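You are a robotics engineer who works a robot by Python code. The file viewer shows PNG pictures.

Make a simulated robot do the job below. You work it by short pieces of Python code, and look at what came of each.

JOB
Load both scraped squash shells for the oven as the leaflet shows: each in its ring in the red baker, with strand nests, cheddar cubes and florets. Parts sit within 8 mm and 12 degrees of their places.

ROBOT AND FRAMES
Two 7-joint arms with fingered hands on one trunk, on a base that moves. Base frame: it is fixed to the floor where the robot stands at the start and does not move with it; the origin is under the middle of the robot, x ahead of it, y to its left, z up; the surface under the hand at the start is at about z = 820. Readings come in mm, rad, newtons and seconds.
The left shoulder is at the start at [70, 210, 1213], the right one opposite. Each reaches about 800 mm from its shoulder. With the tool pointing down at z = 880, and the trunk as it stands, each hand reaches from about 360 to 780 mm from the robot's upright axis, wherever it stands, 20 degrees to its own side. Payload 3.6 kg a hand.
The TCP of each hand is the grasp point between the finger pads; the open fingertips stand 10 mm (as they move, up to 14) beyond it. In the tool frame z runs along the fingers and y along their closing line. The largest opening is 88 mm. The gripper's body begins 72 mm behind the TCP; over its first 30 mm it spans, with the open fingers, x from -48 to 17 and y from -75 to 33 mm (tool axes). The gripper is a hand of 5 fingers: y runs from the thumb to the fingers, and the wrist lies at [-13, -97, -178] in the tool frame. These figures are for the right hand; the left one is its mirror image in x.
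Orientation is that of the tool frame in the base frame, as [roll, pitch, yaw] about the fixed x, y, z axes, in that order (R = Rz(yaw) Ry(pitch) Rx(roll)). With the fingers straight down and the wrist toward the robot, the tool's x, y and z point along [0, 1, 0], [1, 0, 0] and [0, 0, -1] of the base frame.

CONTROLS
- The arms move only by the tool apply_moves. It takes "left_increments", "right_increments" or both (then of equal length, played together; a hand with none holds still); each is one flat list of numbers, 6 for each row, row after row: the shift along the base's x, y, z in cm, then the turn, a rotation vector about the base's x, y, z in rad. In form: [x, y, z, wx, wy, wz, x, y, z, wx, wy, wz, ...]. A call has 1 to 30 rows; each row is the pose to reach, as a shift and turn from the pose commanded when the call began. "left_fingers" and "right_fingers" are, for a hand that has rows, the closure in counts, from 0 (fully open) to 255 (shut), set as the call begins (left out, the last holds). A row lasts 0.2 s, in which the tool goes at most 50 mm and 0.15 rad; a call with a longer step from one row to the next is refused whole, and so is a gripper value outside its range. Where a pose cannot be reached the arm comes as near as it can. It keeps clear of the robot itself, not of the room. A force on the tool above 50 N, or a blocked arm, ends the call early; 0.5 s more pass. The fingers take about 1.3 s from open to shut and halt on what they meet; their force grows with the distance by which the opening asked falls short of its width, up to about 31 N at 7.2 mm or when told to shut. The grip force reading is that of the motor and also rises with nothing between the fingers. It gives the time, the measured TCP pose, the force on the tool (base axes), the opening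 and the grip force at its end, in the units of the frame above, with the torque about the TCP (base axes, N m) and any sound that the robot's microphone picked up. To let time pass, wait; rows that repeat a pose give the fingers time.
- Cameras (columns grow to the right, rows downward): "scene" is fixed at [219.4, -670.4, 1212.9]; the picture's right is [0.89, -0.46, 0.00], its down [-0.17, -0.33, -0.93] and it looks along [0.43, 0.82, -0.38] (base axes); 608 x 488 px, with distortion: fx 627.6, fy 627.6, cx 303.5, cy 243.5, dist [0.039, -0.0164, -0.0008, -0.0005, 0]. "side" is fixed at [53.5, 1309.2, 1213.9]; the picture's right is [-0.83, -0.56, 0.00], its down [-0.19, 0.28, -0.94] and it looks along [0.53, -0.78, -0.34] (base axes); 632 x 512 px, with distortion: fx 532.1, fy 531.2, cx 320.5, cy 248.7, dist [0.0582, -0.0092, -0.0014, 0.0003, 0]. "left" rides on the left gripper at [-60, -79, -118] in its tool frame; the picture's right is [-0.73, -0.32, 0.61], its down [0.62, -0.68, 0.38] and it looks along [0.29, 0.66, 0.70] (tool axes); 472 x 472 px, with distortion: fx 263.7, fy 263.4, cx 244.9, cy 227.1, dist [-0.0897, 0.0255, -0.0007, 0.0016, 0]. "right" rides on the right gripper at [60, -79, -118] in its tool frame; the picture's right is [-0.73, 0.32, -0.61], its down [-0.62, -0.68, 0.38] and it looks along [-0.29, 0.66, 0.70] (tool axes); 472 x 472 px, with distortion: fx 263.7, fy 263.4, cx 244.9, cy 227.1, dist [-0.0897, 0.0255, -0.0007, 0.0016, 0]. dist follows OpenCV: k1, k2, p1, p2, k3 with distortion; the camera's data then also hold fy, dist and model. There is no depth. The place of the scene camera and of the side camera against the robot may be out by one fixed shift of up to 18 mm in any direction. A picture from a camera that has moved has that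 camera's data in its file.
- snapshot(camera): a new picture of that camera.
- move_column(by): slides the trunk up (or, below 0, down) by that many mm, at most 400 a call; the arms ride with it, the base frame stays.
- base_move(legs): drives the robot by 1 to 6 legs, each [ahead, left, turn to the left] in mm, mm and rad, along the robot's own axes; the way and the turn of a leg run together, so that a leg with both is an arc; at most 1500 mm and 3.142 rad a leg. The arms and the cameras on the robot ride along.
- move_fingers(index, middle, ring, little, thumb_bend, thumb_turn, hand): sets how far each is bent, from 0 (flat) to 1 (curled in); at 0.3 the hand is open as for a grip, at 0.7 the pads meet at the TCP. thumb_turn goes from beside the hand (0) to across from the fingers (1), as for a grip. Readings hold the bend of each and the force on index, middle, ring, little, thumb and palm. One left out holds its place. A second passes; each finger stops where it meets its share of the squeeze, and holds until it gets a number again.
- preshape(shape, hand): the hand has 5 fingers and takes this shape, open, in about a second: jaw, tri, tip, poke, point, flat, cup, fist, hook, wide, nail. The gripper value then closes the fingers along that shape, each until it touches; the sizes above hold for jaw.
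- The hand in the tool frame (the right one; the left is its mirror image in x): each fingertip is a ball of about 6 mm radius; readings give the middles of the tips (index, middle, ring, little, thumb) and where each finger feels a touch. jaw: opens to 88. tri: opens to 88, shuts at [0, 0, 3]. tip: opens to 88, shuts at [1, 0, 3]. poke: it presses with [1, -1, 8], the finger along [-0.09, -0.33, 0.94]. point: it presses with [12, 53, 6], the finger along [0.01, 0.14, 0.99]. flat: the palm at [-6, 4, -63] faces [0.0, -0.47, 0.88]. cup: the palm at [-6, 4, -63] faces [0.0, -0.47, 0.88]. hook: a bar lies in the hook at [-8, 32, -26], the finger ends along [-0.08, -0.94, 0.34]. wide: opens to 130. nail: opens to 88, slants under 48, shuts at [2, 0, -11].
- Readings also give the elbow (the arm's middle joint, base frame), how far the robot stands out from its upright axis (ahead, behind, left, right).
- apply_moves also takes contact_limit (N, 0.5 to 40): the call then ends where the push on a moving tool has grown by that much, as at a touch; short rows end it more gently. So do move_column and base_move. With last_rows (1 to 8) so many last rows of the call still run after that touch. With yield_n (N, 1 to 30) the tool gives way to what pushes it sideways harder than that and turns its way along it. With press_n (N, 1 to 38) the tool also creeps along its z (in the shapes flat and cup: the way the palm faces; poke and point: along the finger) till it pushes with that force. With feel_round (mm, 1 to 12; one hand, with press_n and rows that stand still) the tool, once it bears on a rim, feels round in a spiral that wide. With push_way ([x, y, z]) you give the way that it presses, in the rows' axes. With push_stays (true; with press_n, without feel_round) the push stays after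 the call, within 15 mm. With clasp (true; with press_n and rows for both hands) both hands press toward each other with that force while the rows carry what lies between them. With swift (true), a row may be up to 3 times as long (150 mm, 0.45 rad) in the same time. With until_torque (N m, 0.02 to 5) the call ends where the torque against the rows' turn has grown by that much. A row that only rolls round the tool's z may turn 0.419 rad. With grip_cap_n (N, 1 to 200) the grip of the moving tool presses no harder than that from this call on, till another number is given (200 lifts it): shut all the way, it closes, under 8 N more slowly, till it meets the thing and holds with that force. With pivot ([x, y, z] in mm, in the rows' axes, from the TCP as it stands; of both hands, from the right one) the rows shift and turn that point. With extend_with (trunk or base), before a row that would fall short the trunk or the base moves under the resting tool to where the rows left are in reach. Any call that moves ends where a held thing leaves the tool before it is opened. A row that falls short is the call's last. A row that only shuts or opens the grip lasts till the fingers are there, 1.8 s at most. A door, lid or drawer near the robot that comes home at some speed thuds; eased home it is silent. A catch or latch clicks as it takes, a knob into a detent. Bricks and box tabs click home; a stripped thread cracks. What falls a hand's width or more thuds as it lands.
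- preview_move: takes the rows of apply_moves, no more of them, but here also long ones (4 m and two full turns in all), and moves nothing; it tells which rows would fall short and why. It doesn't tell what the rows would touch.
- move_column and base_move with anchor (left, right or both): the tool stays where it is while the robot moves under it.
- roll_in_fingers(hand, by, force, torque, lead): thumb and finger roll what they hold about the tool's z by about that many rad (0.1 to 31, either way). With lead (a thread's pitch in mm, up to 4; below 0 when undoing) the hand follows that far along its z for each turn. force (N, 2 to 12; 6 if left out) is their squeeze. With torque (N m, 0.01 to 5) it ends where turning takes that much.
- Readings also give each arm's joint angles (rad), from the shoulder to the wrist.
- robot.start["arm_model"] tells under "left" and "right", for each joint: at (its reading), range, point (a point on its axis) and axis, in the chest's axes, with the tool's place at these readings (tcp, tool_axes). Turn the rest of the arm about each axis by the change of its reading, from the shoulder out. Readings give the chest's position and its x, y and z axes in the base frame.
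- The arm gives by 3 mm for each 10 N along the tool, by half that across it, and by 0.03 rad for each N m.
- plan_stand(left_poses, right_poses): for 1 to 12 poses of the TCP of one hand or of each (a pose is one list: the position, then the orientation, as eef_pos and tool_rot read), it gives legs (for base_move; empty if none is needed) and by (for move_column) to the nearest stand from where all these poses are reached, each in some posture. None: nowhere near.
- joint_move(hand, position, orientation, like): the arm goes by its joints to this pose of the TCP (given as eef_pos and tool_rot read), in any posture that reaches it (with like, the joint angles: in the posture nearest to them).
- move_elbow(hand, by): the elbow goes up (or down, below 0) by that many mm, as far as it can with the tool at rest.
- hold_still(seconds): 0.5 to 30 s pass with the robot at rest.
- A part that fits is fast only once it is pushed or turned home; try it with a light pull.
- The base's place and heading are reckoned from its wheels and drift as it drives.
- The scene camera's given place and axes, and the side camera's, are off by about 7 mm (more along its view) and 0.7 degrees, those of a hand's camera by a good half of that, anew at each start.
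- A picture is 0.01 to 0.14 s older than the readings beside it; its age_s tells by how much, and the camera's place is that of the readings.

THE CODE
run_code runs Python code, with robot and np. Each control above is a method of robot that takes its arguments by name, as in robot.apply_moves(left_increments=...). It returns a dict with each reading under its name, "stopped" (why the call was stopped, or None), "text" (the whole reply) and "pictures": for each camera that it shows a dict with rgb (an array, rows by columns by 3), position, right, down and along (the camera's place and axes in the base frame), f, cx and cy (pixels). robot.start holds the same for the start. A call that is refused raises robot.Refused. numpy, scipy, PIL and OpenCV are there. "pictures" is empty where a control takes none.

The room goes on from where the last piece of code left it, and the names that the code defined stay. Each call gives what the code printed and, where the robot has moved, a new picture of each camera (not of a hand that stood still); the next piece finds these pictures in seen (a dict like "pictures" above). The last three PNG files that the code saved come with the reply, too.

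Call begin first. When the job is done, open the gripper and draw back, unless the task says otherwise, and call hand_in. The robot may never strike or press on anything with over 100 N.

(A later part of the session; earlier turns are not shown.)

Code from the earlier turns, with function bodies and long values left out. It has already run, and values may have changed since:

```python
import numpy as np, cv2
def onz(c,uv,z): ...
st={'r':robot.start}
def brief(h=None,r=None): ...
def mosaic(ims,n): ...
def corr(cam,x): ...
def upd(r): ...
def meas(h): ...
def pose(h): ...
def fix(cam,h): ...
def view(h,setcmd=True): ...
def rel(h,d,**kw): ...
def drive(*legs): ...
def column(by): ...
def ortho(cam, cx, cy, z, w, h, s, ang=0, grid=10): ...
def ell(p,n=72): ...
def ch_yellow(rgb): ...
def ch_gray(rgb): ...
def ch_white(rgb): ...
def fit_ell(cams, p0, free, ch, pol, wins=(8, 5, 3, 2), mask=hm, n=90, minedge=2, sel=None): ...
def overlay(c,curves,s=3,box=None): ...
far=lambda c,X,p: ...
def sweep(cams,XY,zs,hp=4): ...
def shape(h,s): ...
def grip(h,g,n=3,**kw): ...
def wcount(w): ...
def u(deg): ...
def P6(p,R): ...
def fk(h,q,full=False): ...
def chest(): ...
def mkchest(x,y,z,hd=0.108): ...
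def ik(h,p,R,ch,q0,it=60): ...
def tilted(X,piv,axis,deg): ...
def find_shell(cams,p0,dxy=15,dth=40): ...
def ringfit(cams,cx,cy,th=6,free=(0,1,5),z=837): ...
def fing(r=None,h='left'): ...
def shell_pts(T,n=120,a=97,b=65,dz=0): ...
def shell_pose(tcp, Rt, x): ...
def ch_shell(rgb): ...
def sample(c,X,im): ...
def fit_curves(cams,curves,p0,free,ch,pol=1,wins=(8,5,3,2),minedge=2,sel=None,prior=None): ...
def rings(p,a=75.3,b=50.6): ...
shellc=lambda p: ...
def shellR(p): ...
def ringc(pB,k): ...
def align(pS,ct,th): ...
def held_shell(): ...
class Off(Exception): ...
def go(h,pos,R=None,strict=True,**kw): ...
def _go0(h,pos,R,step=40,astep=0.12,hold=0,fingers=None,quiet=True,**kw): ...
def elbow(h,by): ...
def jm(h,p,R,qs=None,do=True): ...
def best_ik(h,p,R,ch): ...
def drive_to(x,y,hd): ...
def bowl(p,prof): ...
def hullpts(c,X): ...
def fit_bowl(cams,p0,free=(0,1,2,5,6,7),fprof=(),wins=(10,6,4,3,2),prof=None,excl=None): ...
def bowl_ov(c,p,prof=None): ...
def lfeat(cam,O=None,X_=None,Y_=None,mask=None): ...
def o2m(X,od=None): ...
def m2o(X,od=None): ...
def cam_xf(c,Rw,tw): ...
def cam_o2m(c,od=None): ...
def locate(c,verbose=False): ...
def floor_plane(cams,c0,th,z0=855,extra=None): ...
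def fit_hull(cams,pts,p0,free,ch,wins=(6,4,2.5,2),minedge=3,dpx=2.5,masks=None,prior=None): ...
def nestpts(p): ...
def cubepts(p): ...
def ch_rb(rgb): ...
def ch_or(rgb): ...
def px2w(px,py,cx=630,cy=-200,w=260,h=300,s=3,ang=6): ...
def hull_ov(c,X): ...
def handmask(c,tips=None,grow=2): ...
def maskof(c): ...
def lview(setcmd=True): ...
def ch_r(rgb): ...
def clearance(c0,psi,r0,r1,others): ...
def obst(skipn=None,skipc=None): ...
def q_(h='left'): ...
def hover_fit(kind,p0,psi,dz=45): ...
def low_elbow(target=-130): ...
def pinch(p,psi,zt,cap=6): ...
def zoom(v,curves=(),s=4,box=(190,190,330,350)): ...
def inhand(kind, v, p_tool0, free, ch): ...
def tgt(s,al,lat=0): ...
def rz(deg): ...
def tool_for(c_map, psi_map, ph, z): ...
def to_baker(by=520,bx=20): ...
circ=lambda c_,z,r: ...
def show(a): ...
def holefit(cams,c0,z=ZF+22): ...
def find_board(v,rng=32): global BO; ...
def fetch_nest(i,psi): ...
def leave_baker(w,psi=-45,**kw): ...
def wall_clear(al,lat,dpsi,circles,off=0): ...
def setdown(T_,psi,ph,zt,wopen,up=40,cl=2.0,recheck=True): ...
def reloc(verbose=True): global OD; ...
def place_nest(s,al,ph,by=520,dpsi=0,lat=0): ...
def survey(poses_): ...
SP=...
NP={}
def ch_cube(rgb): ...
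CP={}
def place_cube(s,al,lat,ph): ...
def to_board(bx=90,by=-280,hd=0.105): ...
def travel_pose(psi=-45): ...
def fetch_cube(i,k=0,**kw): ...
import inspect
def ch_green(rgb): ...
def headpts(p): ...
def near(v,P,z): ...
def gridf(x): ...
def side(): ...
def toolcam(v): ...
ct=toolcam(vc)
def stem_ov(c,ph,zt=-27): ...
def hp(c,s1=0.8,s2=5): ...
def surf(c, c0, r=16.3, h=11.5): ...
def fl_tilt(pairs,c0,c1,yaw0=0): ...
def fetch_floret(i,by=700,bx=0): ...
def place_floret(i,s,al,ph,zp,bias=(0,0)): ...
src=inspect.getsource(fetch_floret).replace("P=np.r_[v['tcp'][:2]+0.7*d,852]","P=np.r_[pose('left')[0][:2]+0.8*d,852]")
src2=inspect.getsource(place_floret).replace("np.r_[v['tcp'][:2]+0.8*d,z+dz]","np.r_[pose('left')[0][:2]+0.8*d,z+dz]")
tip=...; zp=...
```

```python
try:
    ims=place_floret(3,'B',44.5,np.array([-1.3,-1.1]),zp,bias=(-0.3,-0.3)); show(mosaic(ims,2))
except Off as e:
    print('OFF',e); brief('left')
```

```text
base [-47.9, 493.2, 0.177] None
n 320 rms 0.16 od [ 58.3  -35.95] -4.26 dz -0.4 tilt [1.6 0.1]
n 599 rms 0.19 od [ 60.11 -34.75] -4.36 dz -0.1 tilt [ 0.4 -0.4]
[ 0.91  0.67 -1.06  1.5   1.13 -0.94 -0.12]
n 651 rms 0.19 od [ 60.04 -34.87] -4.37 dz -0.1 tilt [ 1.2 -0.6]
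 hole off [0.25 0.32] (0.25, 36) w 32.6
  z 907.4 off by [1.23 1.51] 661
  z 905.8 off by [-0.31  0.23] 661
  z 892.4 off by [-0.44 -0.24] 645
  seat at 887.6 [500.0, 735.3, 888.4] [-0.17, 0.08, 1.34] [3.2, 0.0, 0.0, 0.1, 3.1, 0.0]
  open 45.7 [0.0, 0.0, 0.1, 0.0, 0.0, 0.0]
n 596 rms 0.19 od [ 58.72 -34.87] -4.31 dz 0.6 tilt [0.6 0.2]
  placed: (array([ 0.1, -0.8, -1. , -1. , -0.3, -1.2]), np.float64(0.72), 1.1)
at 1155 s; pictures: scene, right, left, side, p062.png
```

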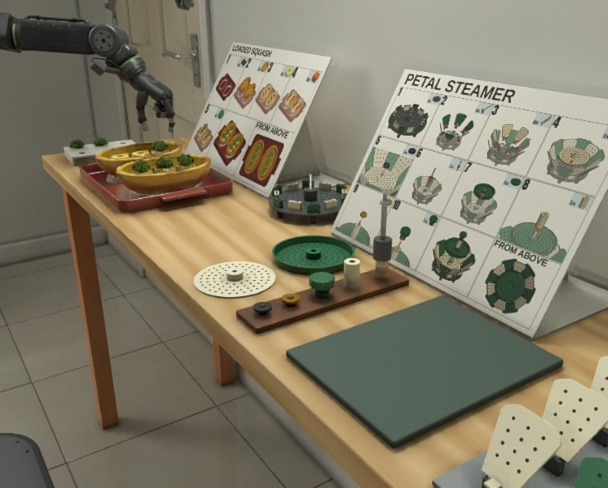

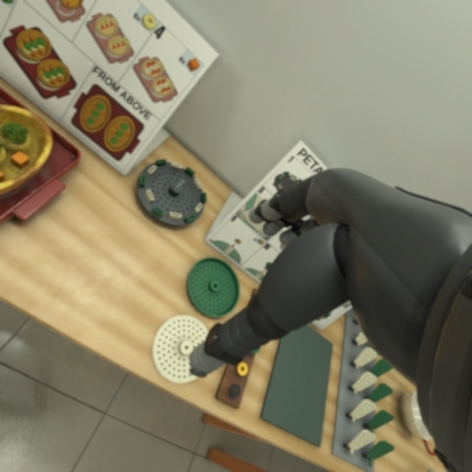

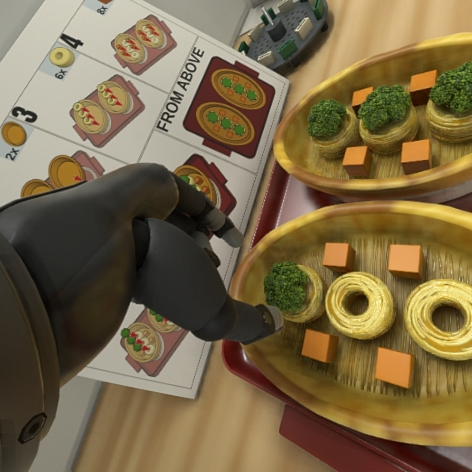

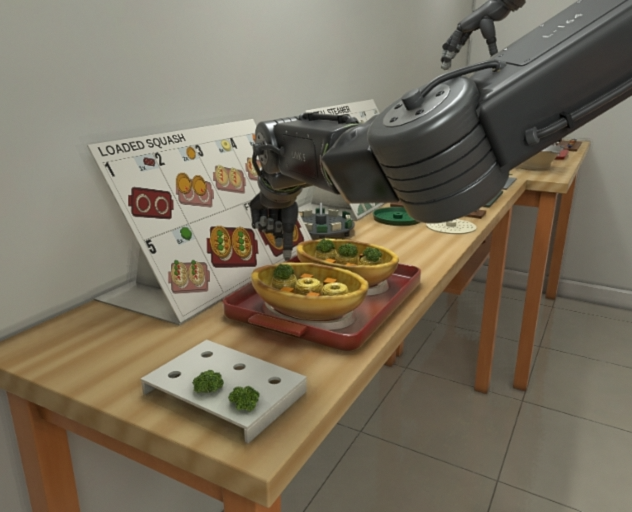

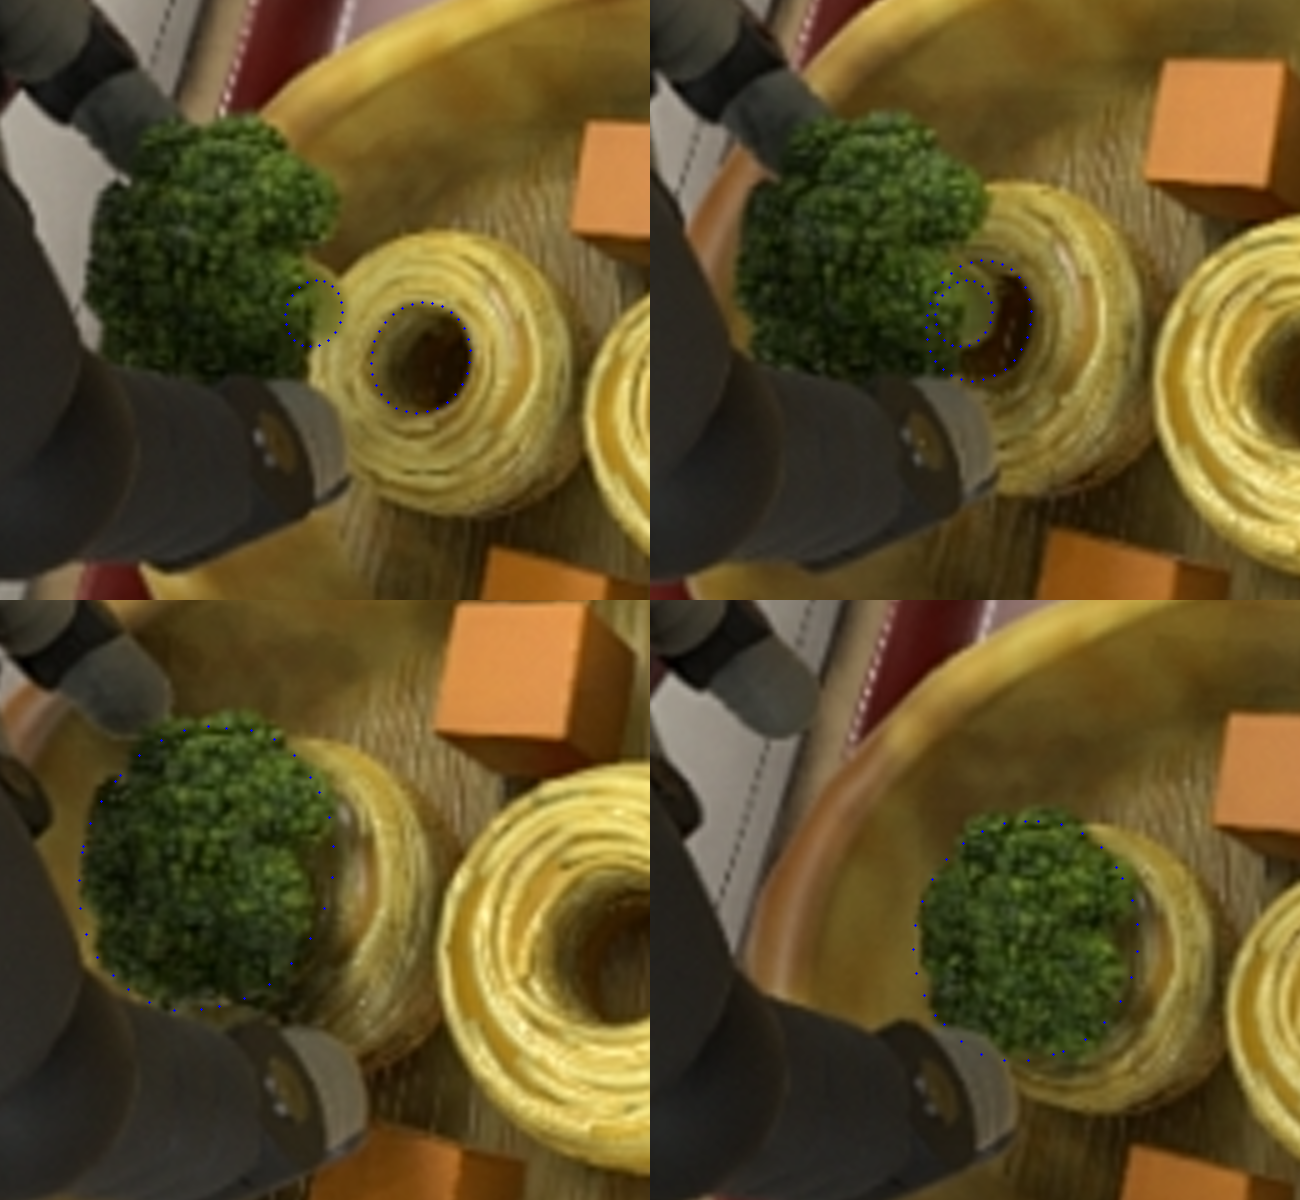

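```python
try:
    hd,tip,zp,ims=fetch_floret(4,by=700,bx=0); show(mosaic(ims,2)); print(st['r']['left_elbow'])
except Off as e:
    print('OFF',e); brief('left')
```

```text
base [-68.5, 690.6, 0.192] None
n 627 rms 0.15 od [ 58.98 -36.22] -4.33 dz -0.5 tilt [ 1. -0.]
n 477 rms 0.16 od [ 59.76 -35.61] -4.24 dz -0.0 tilt [ 0.9 -0.3]
[ 0.71  0.95 -1.04  1.74  1.18 -0.8  -0.15]
n 309 rms 0.19 od [ 59.76 -35.82] -4.34 dz 0.9 tilt [0.2 0.5]
 head off grid [-0.24 -0.33] 0.83 51
  at +6: off by [-0.26  0.47] head [ 0.15 -0.61] z 860.0988493498337
  tcp [482.17 955.56 853.17] [ 1.79 -0.46]
  w 31.8 [3.8, 0.1, 0.0, 0.0, 3.8, 0.0] [0.0, 21.7, 2.8] [-0.6, -24.2, 1.9]
  w 31.6 [3.6, 0.0, 0.0, 0.0, 3.8, 0.0] [1.9, 21.1, 2.9] [-0.1, -23.4, 1.5]
  in hand: head [-1.17 -0.67 -4.47] tip [ -1.21  -1.3  -28.46] tilt 1.5 [ 0.5  0.1 -0.3 -1.5  0.1  0.6] 0.76
[57.5, 1154.9, 1143.9]
at 1173 s; pictures: scene, right, left, side, p063.png
```

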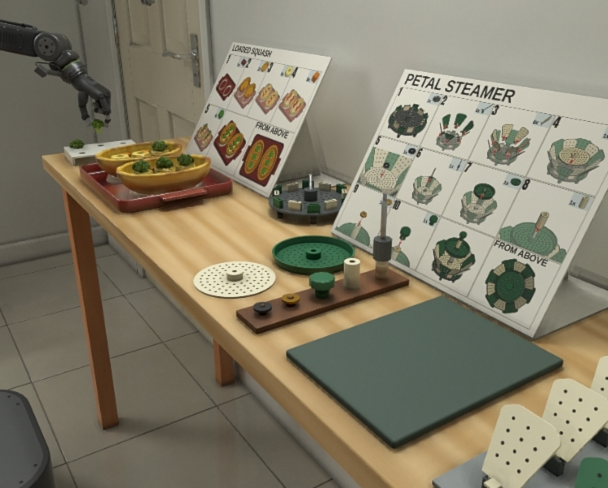

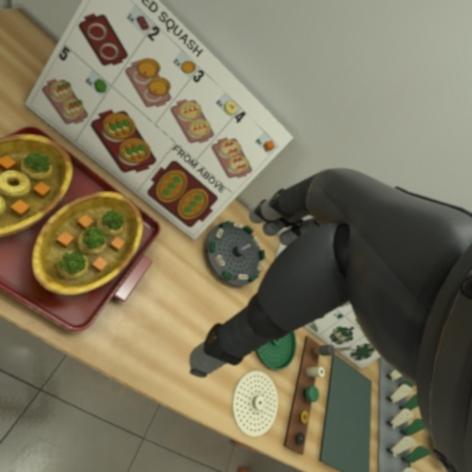

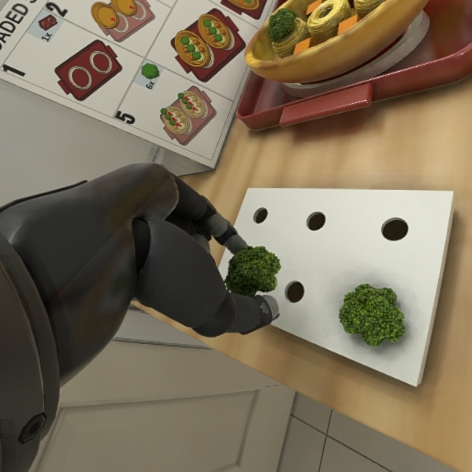

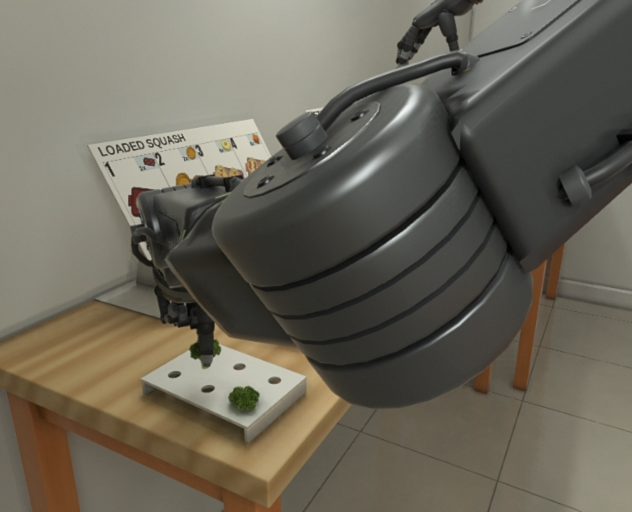

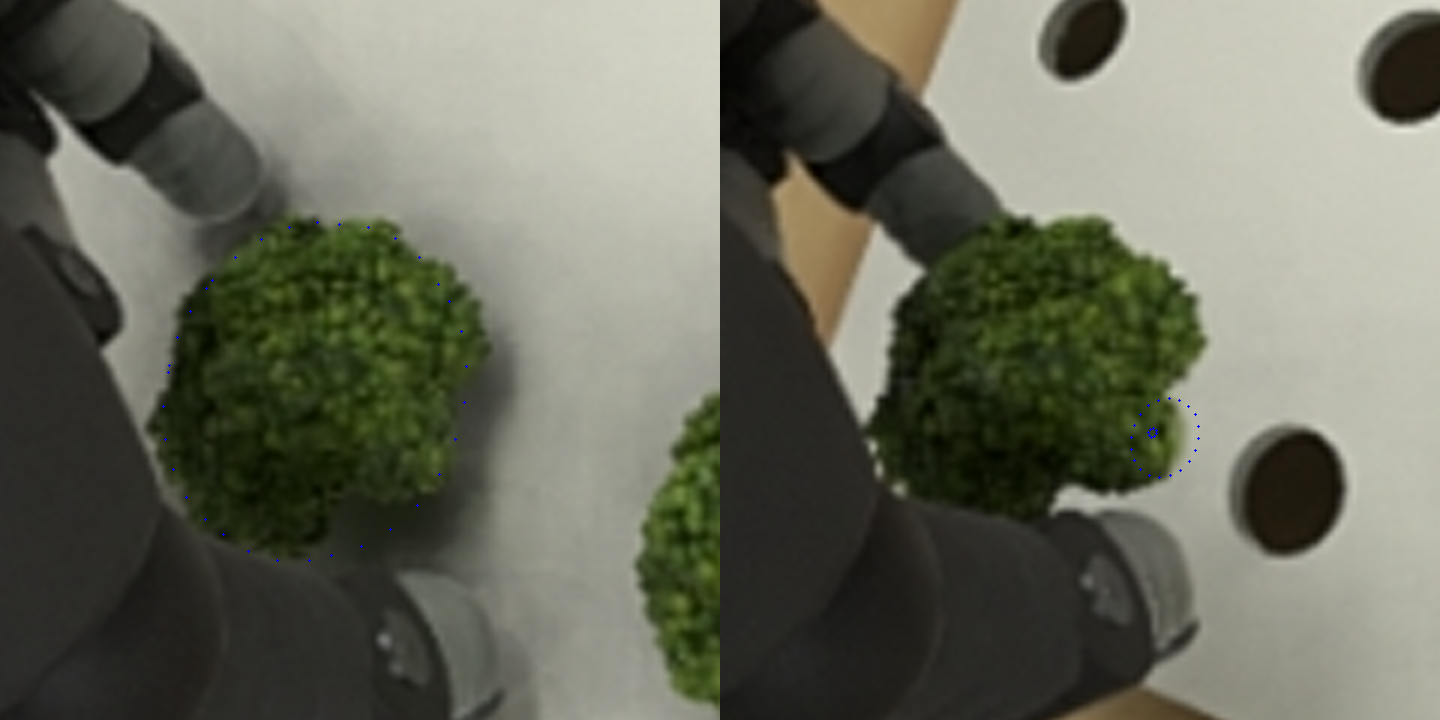

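```python
try:
    ims=place_floret(4,'B',0,np.array([-0.7,-0.5]),zp,bias=(0,0.4)); show(mosaic(ims,2))
except Off as e:
    print('OFF',e); brief('left')
```

```text
base [-52.2, 489.3, 0.187] None
n 346 rms 0.16 od [ 59.78 -35.07] -4.48 dz 0.1 tilt [0.4 0.4]
n 504 rms 0.19 od [ 59.67 -37.01] -4.42 dz -0.1 tilt [2.  0.2]
[ 0.84  0.78 -1.05  1.7   1.08 -0.95 -0.02]
n 514 rms 0.19 od [ 60.59 -35.4 ] -4.45 dz 0.1 tilt [-0.1 -0.6]
 hole off [-0.07  0.31] (0.26, 36) w 31.2
  z 909.8 off by [ 0.4  -0.95] 526
  z 894.4 off by [ 0.38 -0.13] 546
  seat at 886.6 [454.1, 727.9, 889.0] [-0.21, 0.19, 1.47] [3.1, 0.0, 0.0, 0.1, 3.3, 0.0]
  open 44.7 [0.0, 0.1, 0.1, 0.0, 0.0, 0.0]
n 544 rms 0.18 od [ 59.43 -37.42] -4.4 dz 0.2 tilt [ 0.7 -0. ]
  placed: (array([-0.7,  1.6, -0.8, -1.5, -0.2, -0.7]), np.float64(0.74), 1.5)
at 1195 s; pictures: scene, right, left, side, p064.png
```

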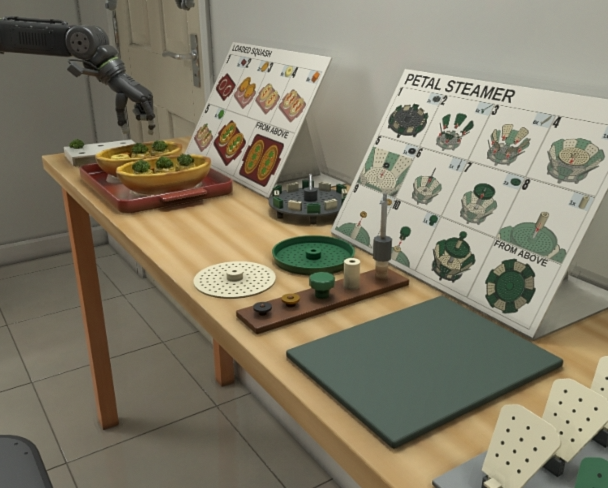

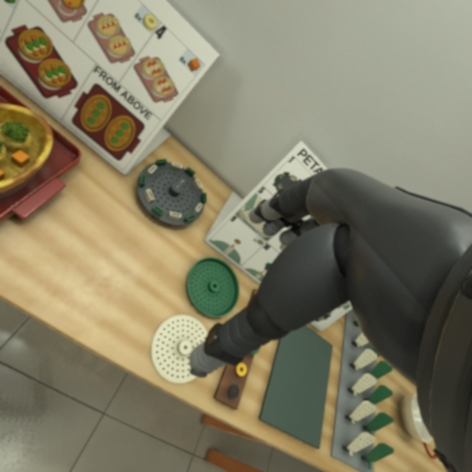

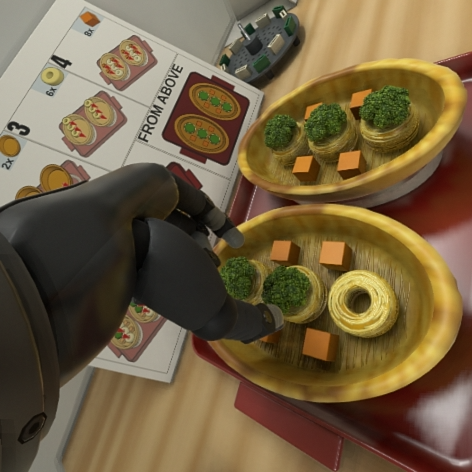

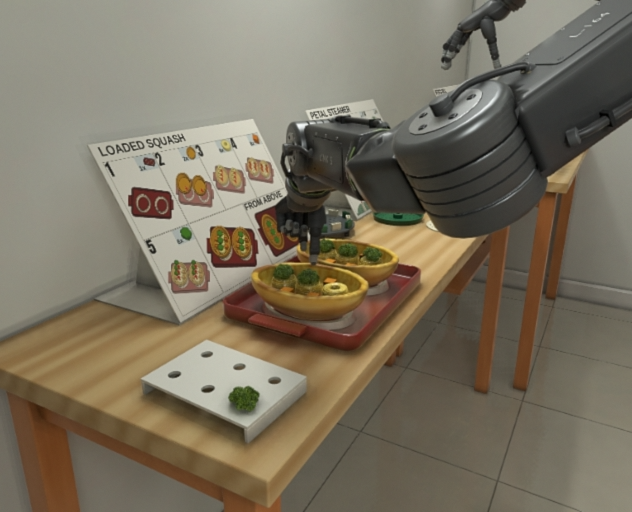

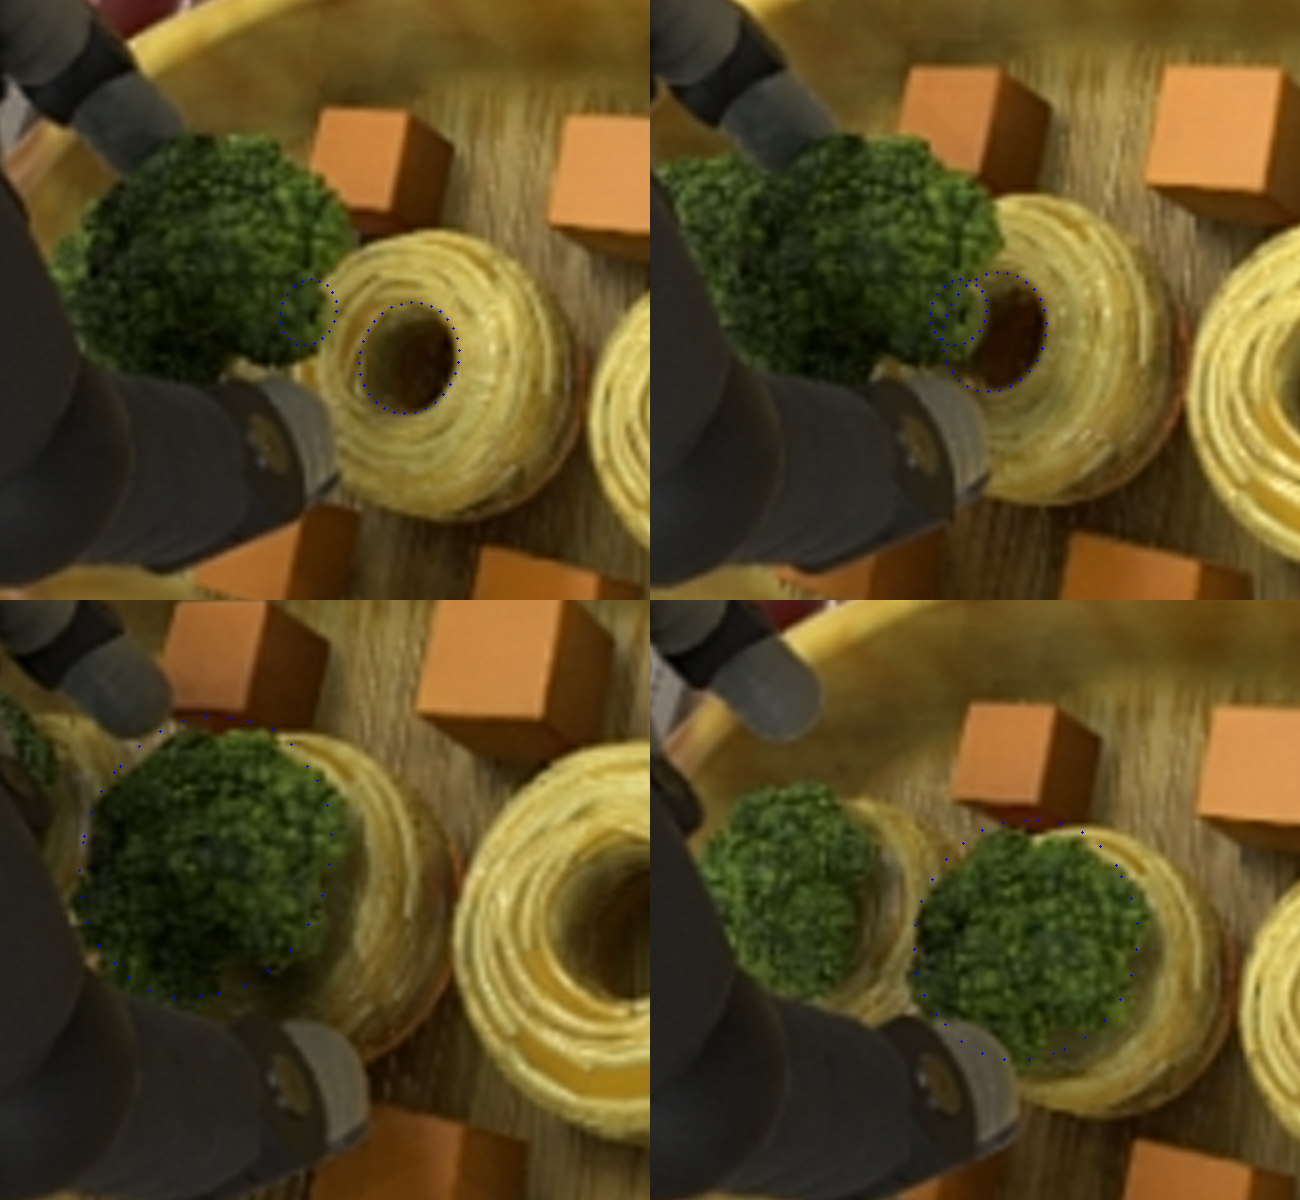

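```python
try:
    hd,tip,zp,ims=fetch_floret(5,by=690,bx=-20); show(mosaic(ims,2)); print(st['r']['left_elbow'])
except Off as e:
    print('OFF',e); brief('left')
```

```text
base [-86.9, 686.9, 0.185] None
n 594 rms 0.16 od [ 59.53 -37.7 ] -4.35 dz -1.1 tilt [0.6 0.8]
n 442 rms 0.16 od [ 59.28 -37.07] -4.31 dz -0.2 tilt [-0.6  0.7]
[ 0.64  1.07 -1.03  1.89  1.12 -0.76 -0.07]
n 333 rms 0.17 od [ 57.94 -38.07] -4.38 dz 0.8 tilt [-0.5 -0.5]
 head off grid [0.67 0.37] 0.85 49
  at +6: off by [-0.71  0.88] head [1.34 0.6 ] z 860.3026296783254
  tcp [425.62 953.11 853.07] [ 1.64 -1.17]
  w 32.5 [3.3, 0.1, 0.0, 0.0, 3.3, 0.1] [0.2, 21.4, 3.5] [-0.4, -23.5, 1.4]
  w 32.3 [3.3, 0.1, 0.0, 0.0, 3.4, 0.1] [0.2, 21.4, 3.5] [1.5, -23.5, 1.4]
  in hand: head [-0.81  0.97 -4.27] tip [ -1.19   0.98 -28.27] tilt 0.9 [ 1.2  1.1 -0.2 -0.   0.9 -1.5] 0.73
[12.3, 1166.0, 1156.0]
at 1212 s; pictures: scene, right, left, side, p065.png
```

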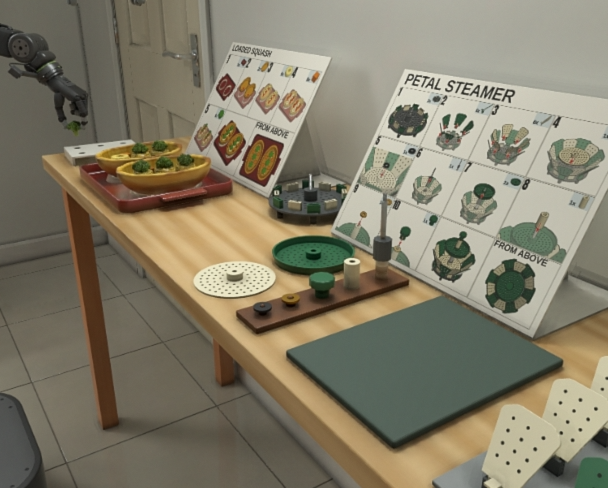

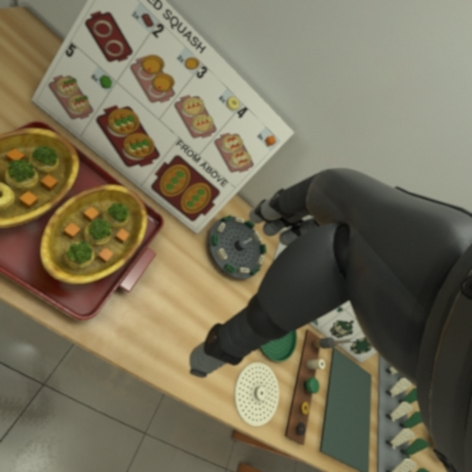

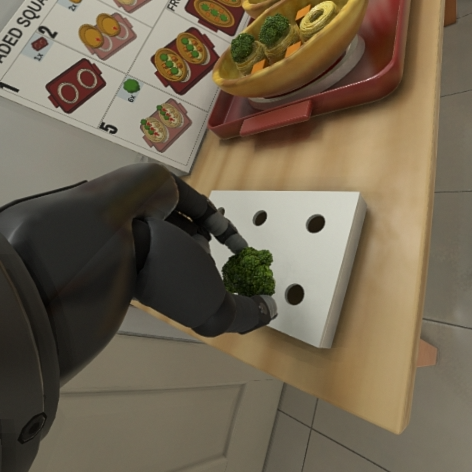

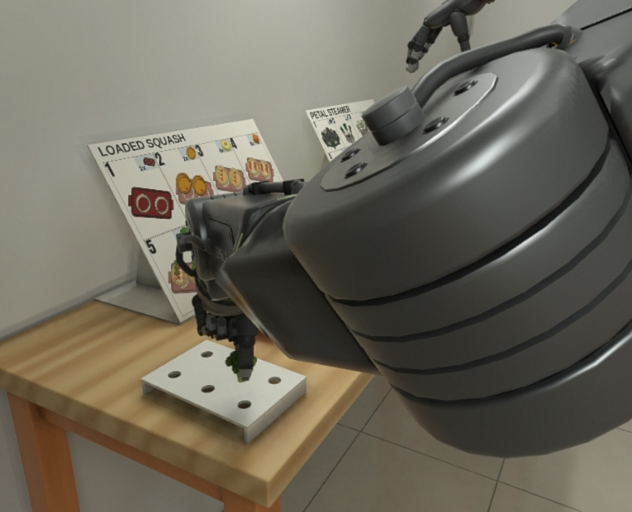

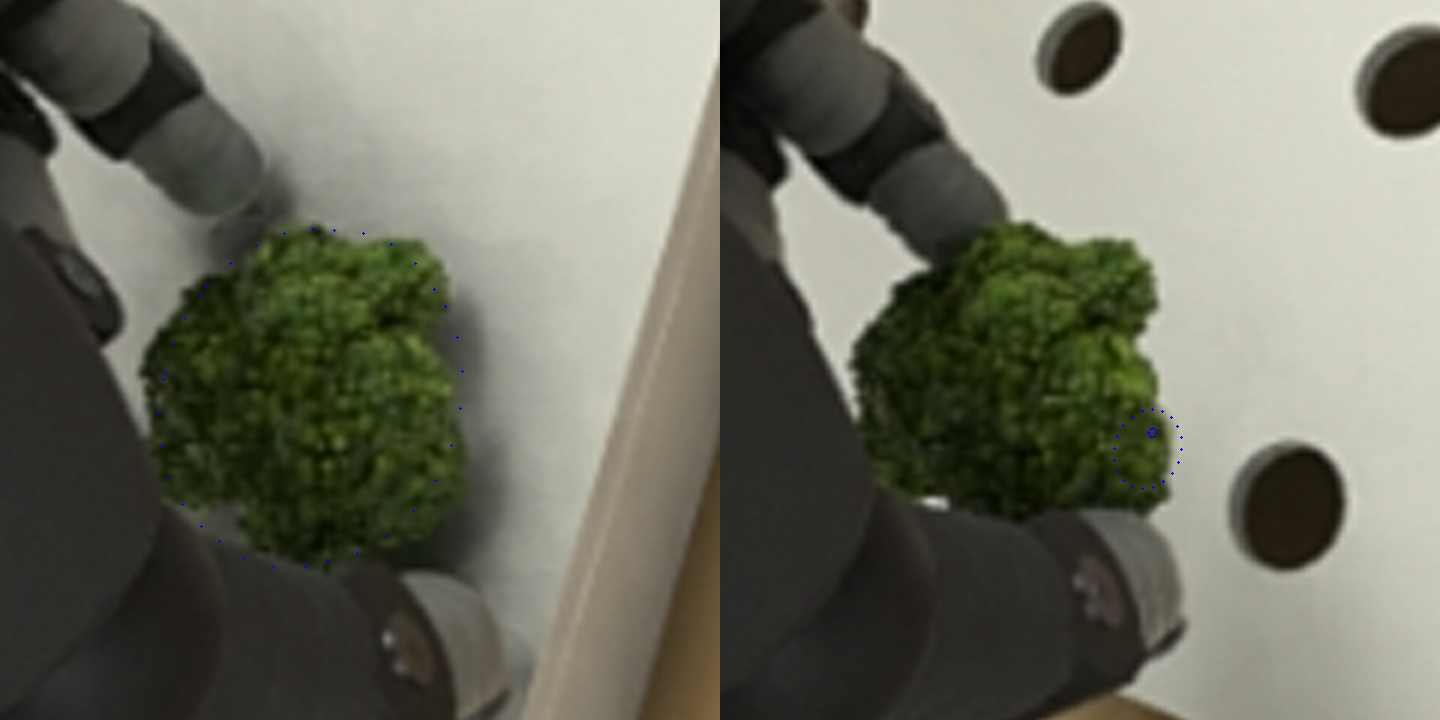

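```python
try:
    ims=place_floret(5,'B',-44.5,np.array([-0.8,1.0]),zp,bias=(0.9,1.0)); show(mosaic(ims,2))
except Off as e:
    print('OFF',e); brief('left')
```

```text
base [-71.4, 489.3, 0.186] None
n 296 rms 0.17 od [ 61.33 -37.07] -4.35 dz -0.4 tilt [1.8 1. ]
n 357 rms 0.16 od [ 61.22 -39.06] -4.43 dz -0.1 tilt [0.8 0. ]
[ 0.78  0.83 -1.06  1.84  1.01 -0.94  0.09]
n 446 rms 0.18 od [ 60.67 -36.38] -4.46 dz 1.0 tilt [ 0.8 -0.7]
 hole off [0.37 0.47] (0.4, 36) w 32.6
  z 910.8 off by [ 0.12 -1.15] 459
  z 896.8 off by [ 0.87 -1.79] 487
  seat at 885.6 [406.2, 715.4, 888.8] [0.05, 0.33, 0.98] [3.3, 0.0, 0.1, 0.0, 3.5, 0.1]
  open 44.9 [0.0, 0.0, 0.0, 0.0, 0.0, 0.0]
n 420 rms 0.18 od [ 60.91 -37.61] -4.45 dz 0.6 tilt [ 0.5 -0.2]
  placed: (array([-1. ,  1.4, -1. , -1.2,  1.9, -0. ]), np.float64(0.66), 2.3)
at 1237 s; pictures: scene, right, left, side, p066.png
```

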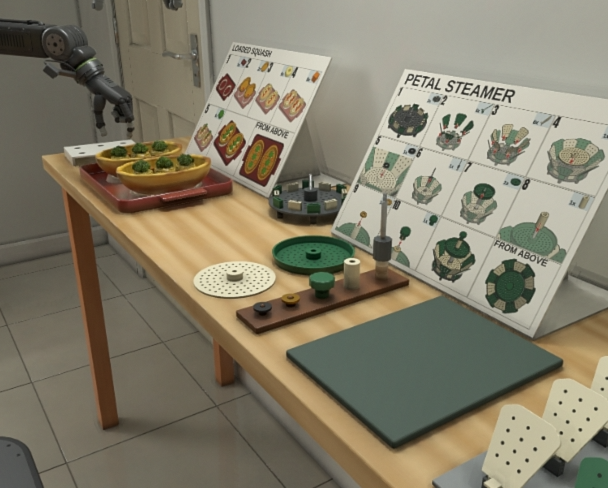

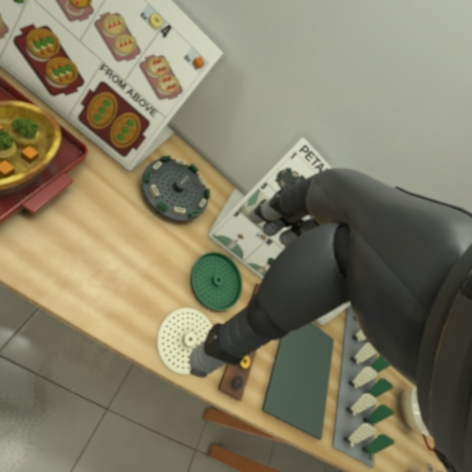

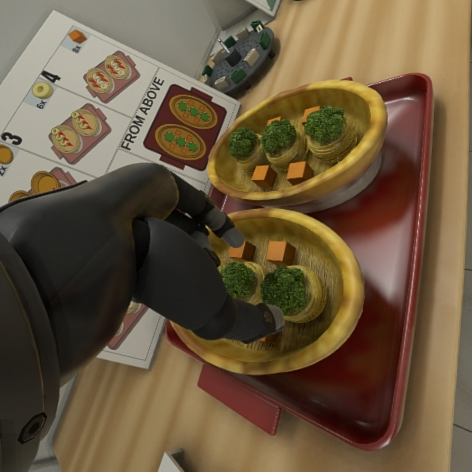

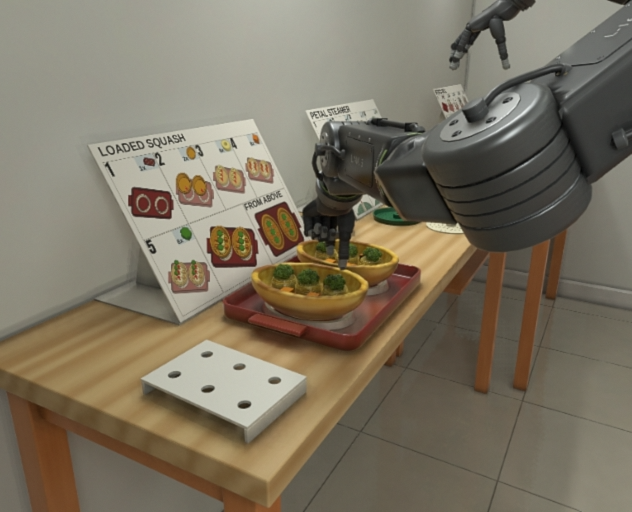

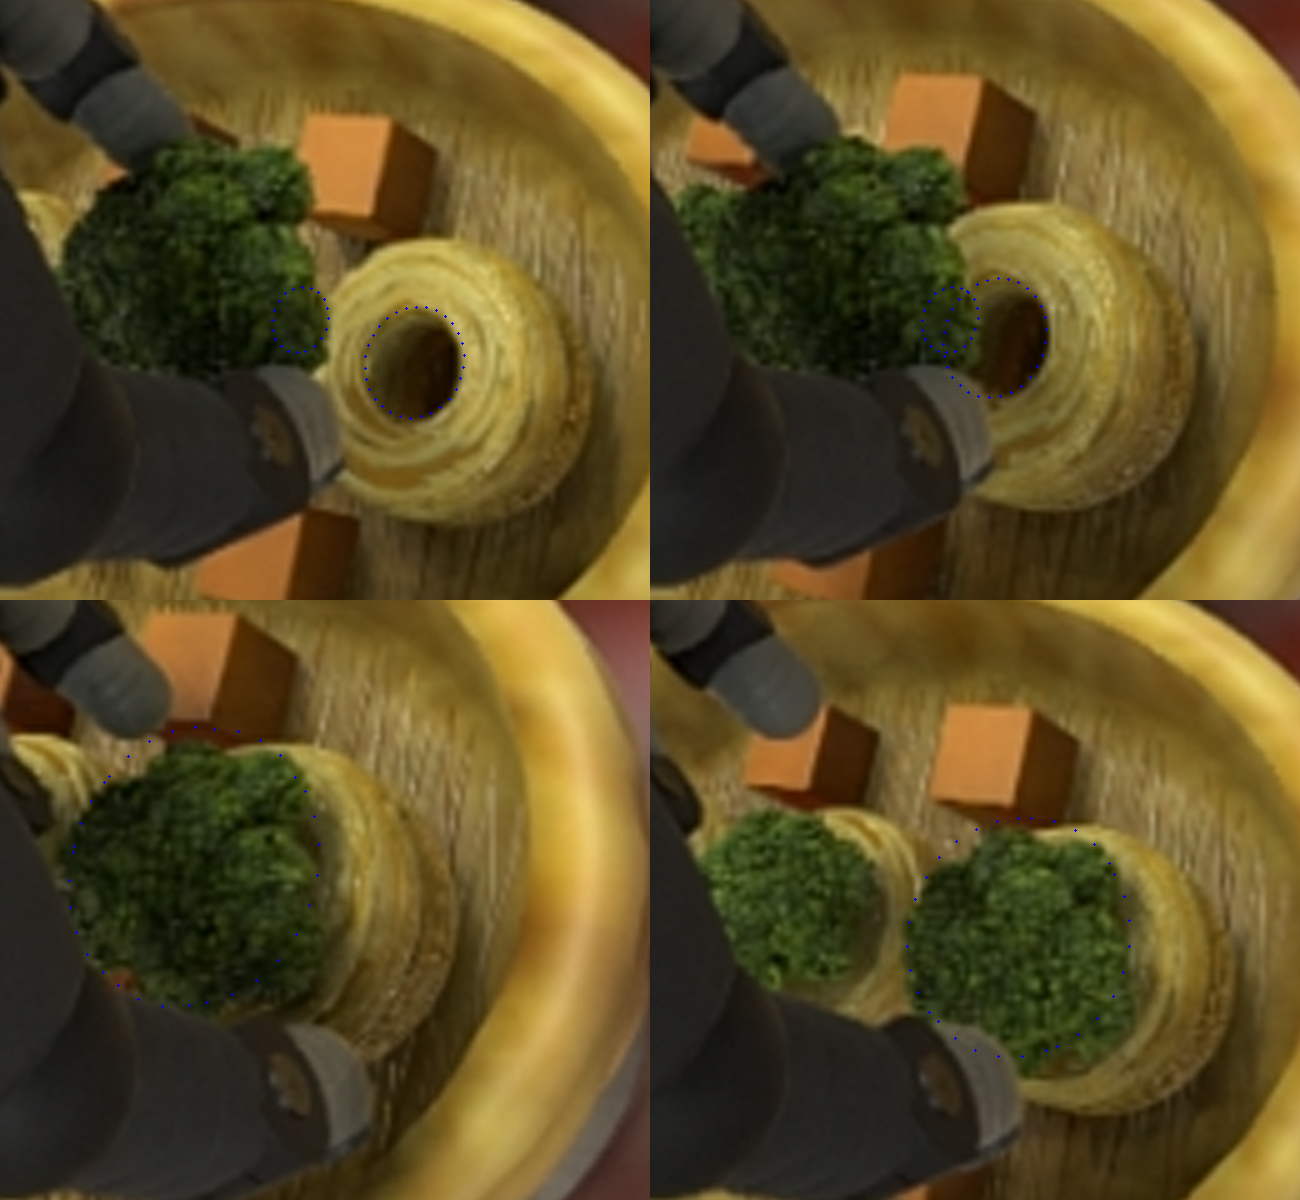

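```python
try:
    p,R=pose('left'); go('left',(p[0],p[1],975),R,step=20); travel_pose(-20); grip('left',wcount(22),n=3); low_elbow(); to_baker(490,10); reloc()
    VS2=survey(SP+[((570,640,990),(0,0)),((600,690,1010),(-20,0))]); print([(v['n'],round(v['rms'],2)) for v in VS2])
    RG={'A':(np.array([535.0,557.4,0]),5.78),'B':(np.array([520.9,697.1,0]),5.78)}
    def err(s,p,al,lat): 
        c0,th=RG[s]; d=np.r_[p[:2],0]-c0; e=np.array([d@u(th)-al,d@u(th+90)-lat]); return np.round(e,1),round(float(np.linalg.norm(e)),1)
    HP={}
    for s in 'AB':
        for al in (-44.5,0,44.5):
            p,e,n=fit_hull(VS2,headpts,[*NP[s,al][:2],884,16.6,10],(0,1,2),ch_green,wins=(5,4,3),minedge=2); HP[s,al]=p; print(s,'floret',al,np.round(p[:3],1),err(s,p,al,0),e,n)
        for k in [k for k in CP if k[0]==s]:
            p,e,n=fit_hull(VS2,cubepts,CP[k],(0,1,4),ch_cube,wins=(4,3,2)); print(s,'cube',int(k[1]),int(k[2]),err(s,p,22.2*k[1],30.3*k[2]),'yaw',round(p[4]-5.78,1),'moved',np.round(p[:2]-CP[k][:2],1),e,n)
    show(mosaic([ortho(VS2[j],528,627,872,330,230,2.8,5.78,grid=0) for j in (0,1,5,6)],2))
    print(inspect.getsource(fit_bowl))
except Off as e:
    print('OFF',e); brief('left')
```

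```text
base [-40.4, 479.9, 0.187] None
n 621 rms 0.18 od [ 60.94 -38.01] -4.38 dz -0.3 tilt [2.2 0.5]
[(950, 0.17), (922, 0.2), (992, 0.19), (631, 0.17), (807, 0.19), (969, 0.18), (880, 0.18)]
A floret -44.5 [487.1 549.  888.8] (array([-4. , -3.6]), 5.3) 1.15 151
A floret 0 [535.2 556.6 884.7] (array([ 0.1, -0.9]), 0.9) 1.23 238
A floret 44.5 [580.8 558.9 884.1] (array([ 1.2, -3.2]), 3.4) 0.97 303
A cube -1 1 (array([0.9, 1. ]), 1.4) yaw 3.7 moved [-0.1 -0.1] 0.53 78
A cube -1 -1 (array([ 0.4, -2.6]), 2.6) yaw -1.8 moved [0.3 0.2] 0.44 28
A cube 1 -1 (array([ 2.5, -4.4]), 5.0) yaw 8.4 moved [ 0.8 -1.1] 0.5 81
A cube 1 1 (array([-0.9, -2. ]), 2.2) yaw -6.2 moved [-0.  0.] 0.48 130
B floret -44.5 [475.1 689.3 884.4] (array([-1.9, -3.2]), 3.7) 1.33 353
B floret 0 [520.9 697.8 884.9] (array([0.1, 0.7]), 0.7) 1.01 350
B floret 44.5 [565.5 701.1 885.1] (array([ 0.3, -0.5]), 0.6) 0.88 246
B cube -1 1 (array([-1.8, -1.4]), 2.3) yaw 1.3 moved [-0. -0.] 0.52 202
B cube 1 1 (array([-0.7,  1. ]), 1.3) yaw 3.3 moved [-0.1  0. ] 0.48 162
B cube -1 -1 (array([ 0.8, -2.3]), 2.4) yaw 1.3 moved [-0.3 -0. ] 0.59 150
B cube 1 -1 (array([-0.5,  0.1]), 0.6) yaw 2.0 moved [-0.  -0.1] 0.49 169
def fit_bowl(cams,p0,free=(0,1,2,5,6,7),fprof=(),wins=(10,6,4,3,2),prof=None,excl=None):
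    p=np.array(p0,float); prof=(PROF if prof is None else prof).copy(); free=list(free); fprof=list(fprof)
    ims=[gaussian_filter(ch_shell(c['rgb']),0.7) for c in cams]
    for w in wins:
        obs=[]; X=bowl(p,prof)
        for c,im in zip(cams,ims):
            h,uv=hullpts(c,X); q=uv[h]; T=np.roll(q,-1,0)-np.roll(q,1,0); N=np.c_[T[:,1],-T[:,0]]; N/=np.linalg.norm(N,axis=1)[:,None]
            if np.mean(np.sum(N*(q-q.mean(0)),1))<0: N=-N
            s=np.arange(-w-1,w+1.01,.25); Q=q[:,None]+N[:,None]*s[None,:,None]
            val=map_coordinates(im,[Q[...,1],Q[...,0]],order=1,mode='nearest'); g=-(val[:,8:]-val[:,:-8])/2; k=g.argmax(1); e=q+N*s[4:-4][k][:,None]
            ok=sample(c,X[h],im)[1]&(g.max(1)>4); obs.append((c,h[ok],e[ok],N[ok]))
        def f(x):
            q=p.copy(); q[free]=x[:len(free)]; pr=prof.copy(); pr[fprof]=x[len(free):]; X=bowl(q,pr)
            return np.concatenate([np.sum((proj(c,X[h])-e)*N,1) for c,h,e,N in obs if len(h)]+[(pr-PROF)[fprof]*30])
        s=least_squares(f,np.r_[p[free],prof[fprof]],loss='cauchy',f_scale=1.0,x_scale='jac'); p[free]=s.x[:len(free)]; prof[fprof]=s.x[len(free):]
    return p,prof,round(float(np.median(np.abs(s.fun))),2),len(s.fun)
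at 1252 s; pictures: scene, right, left, side, p067.png
```

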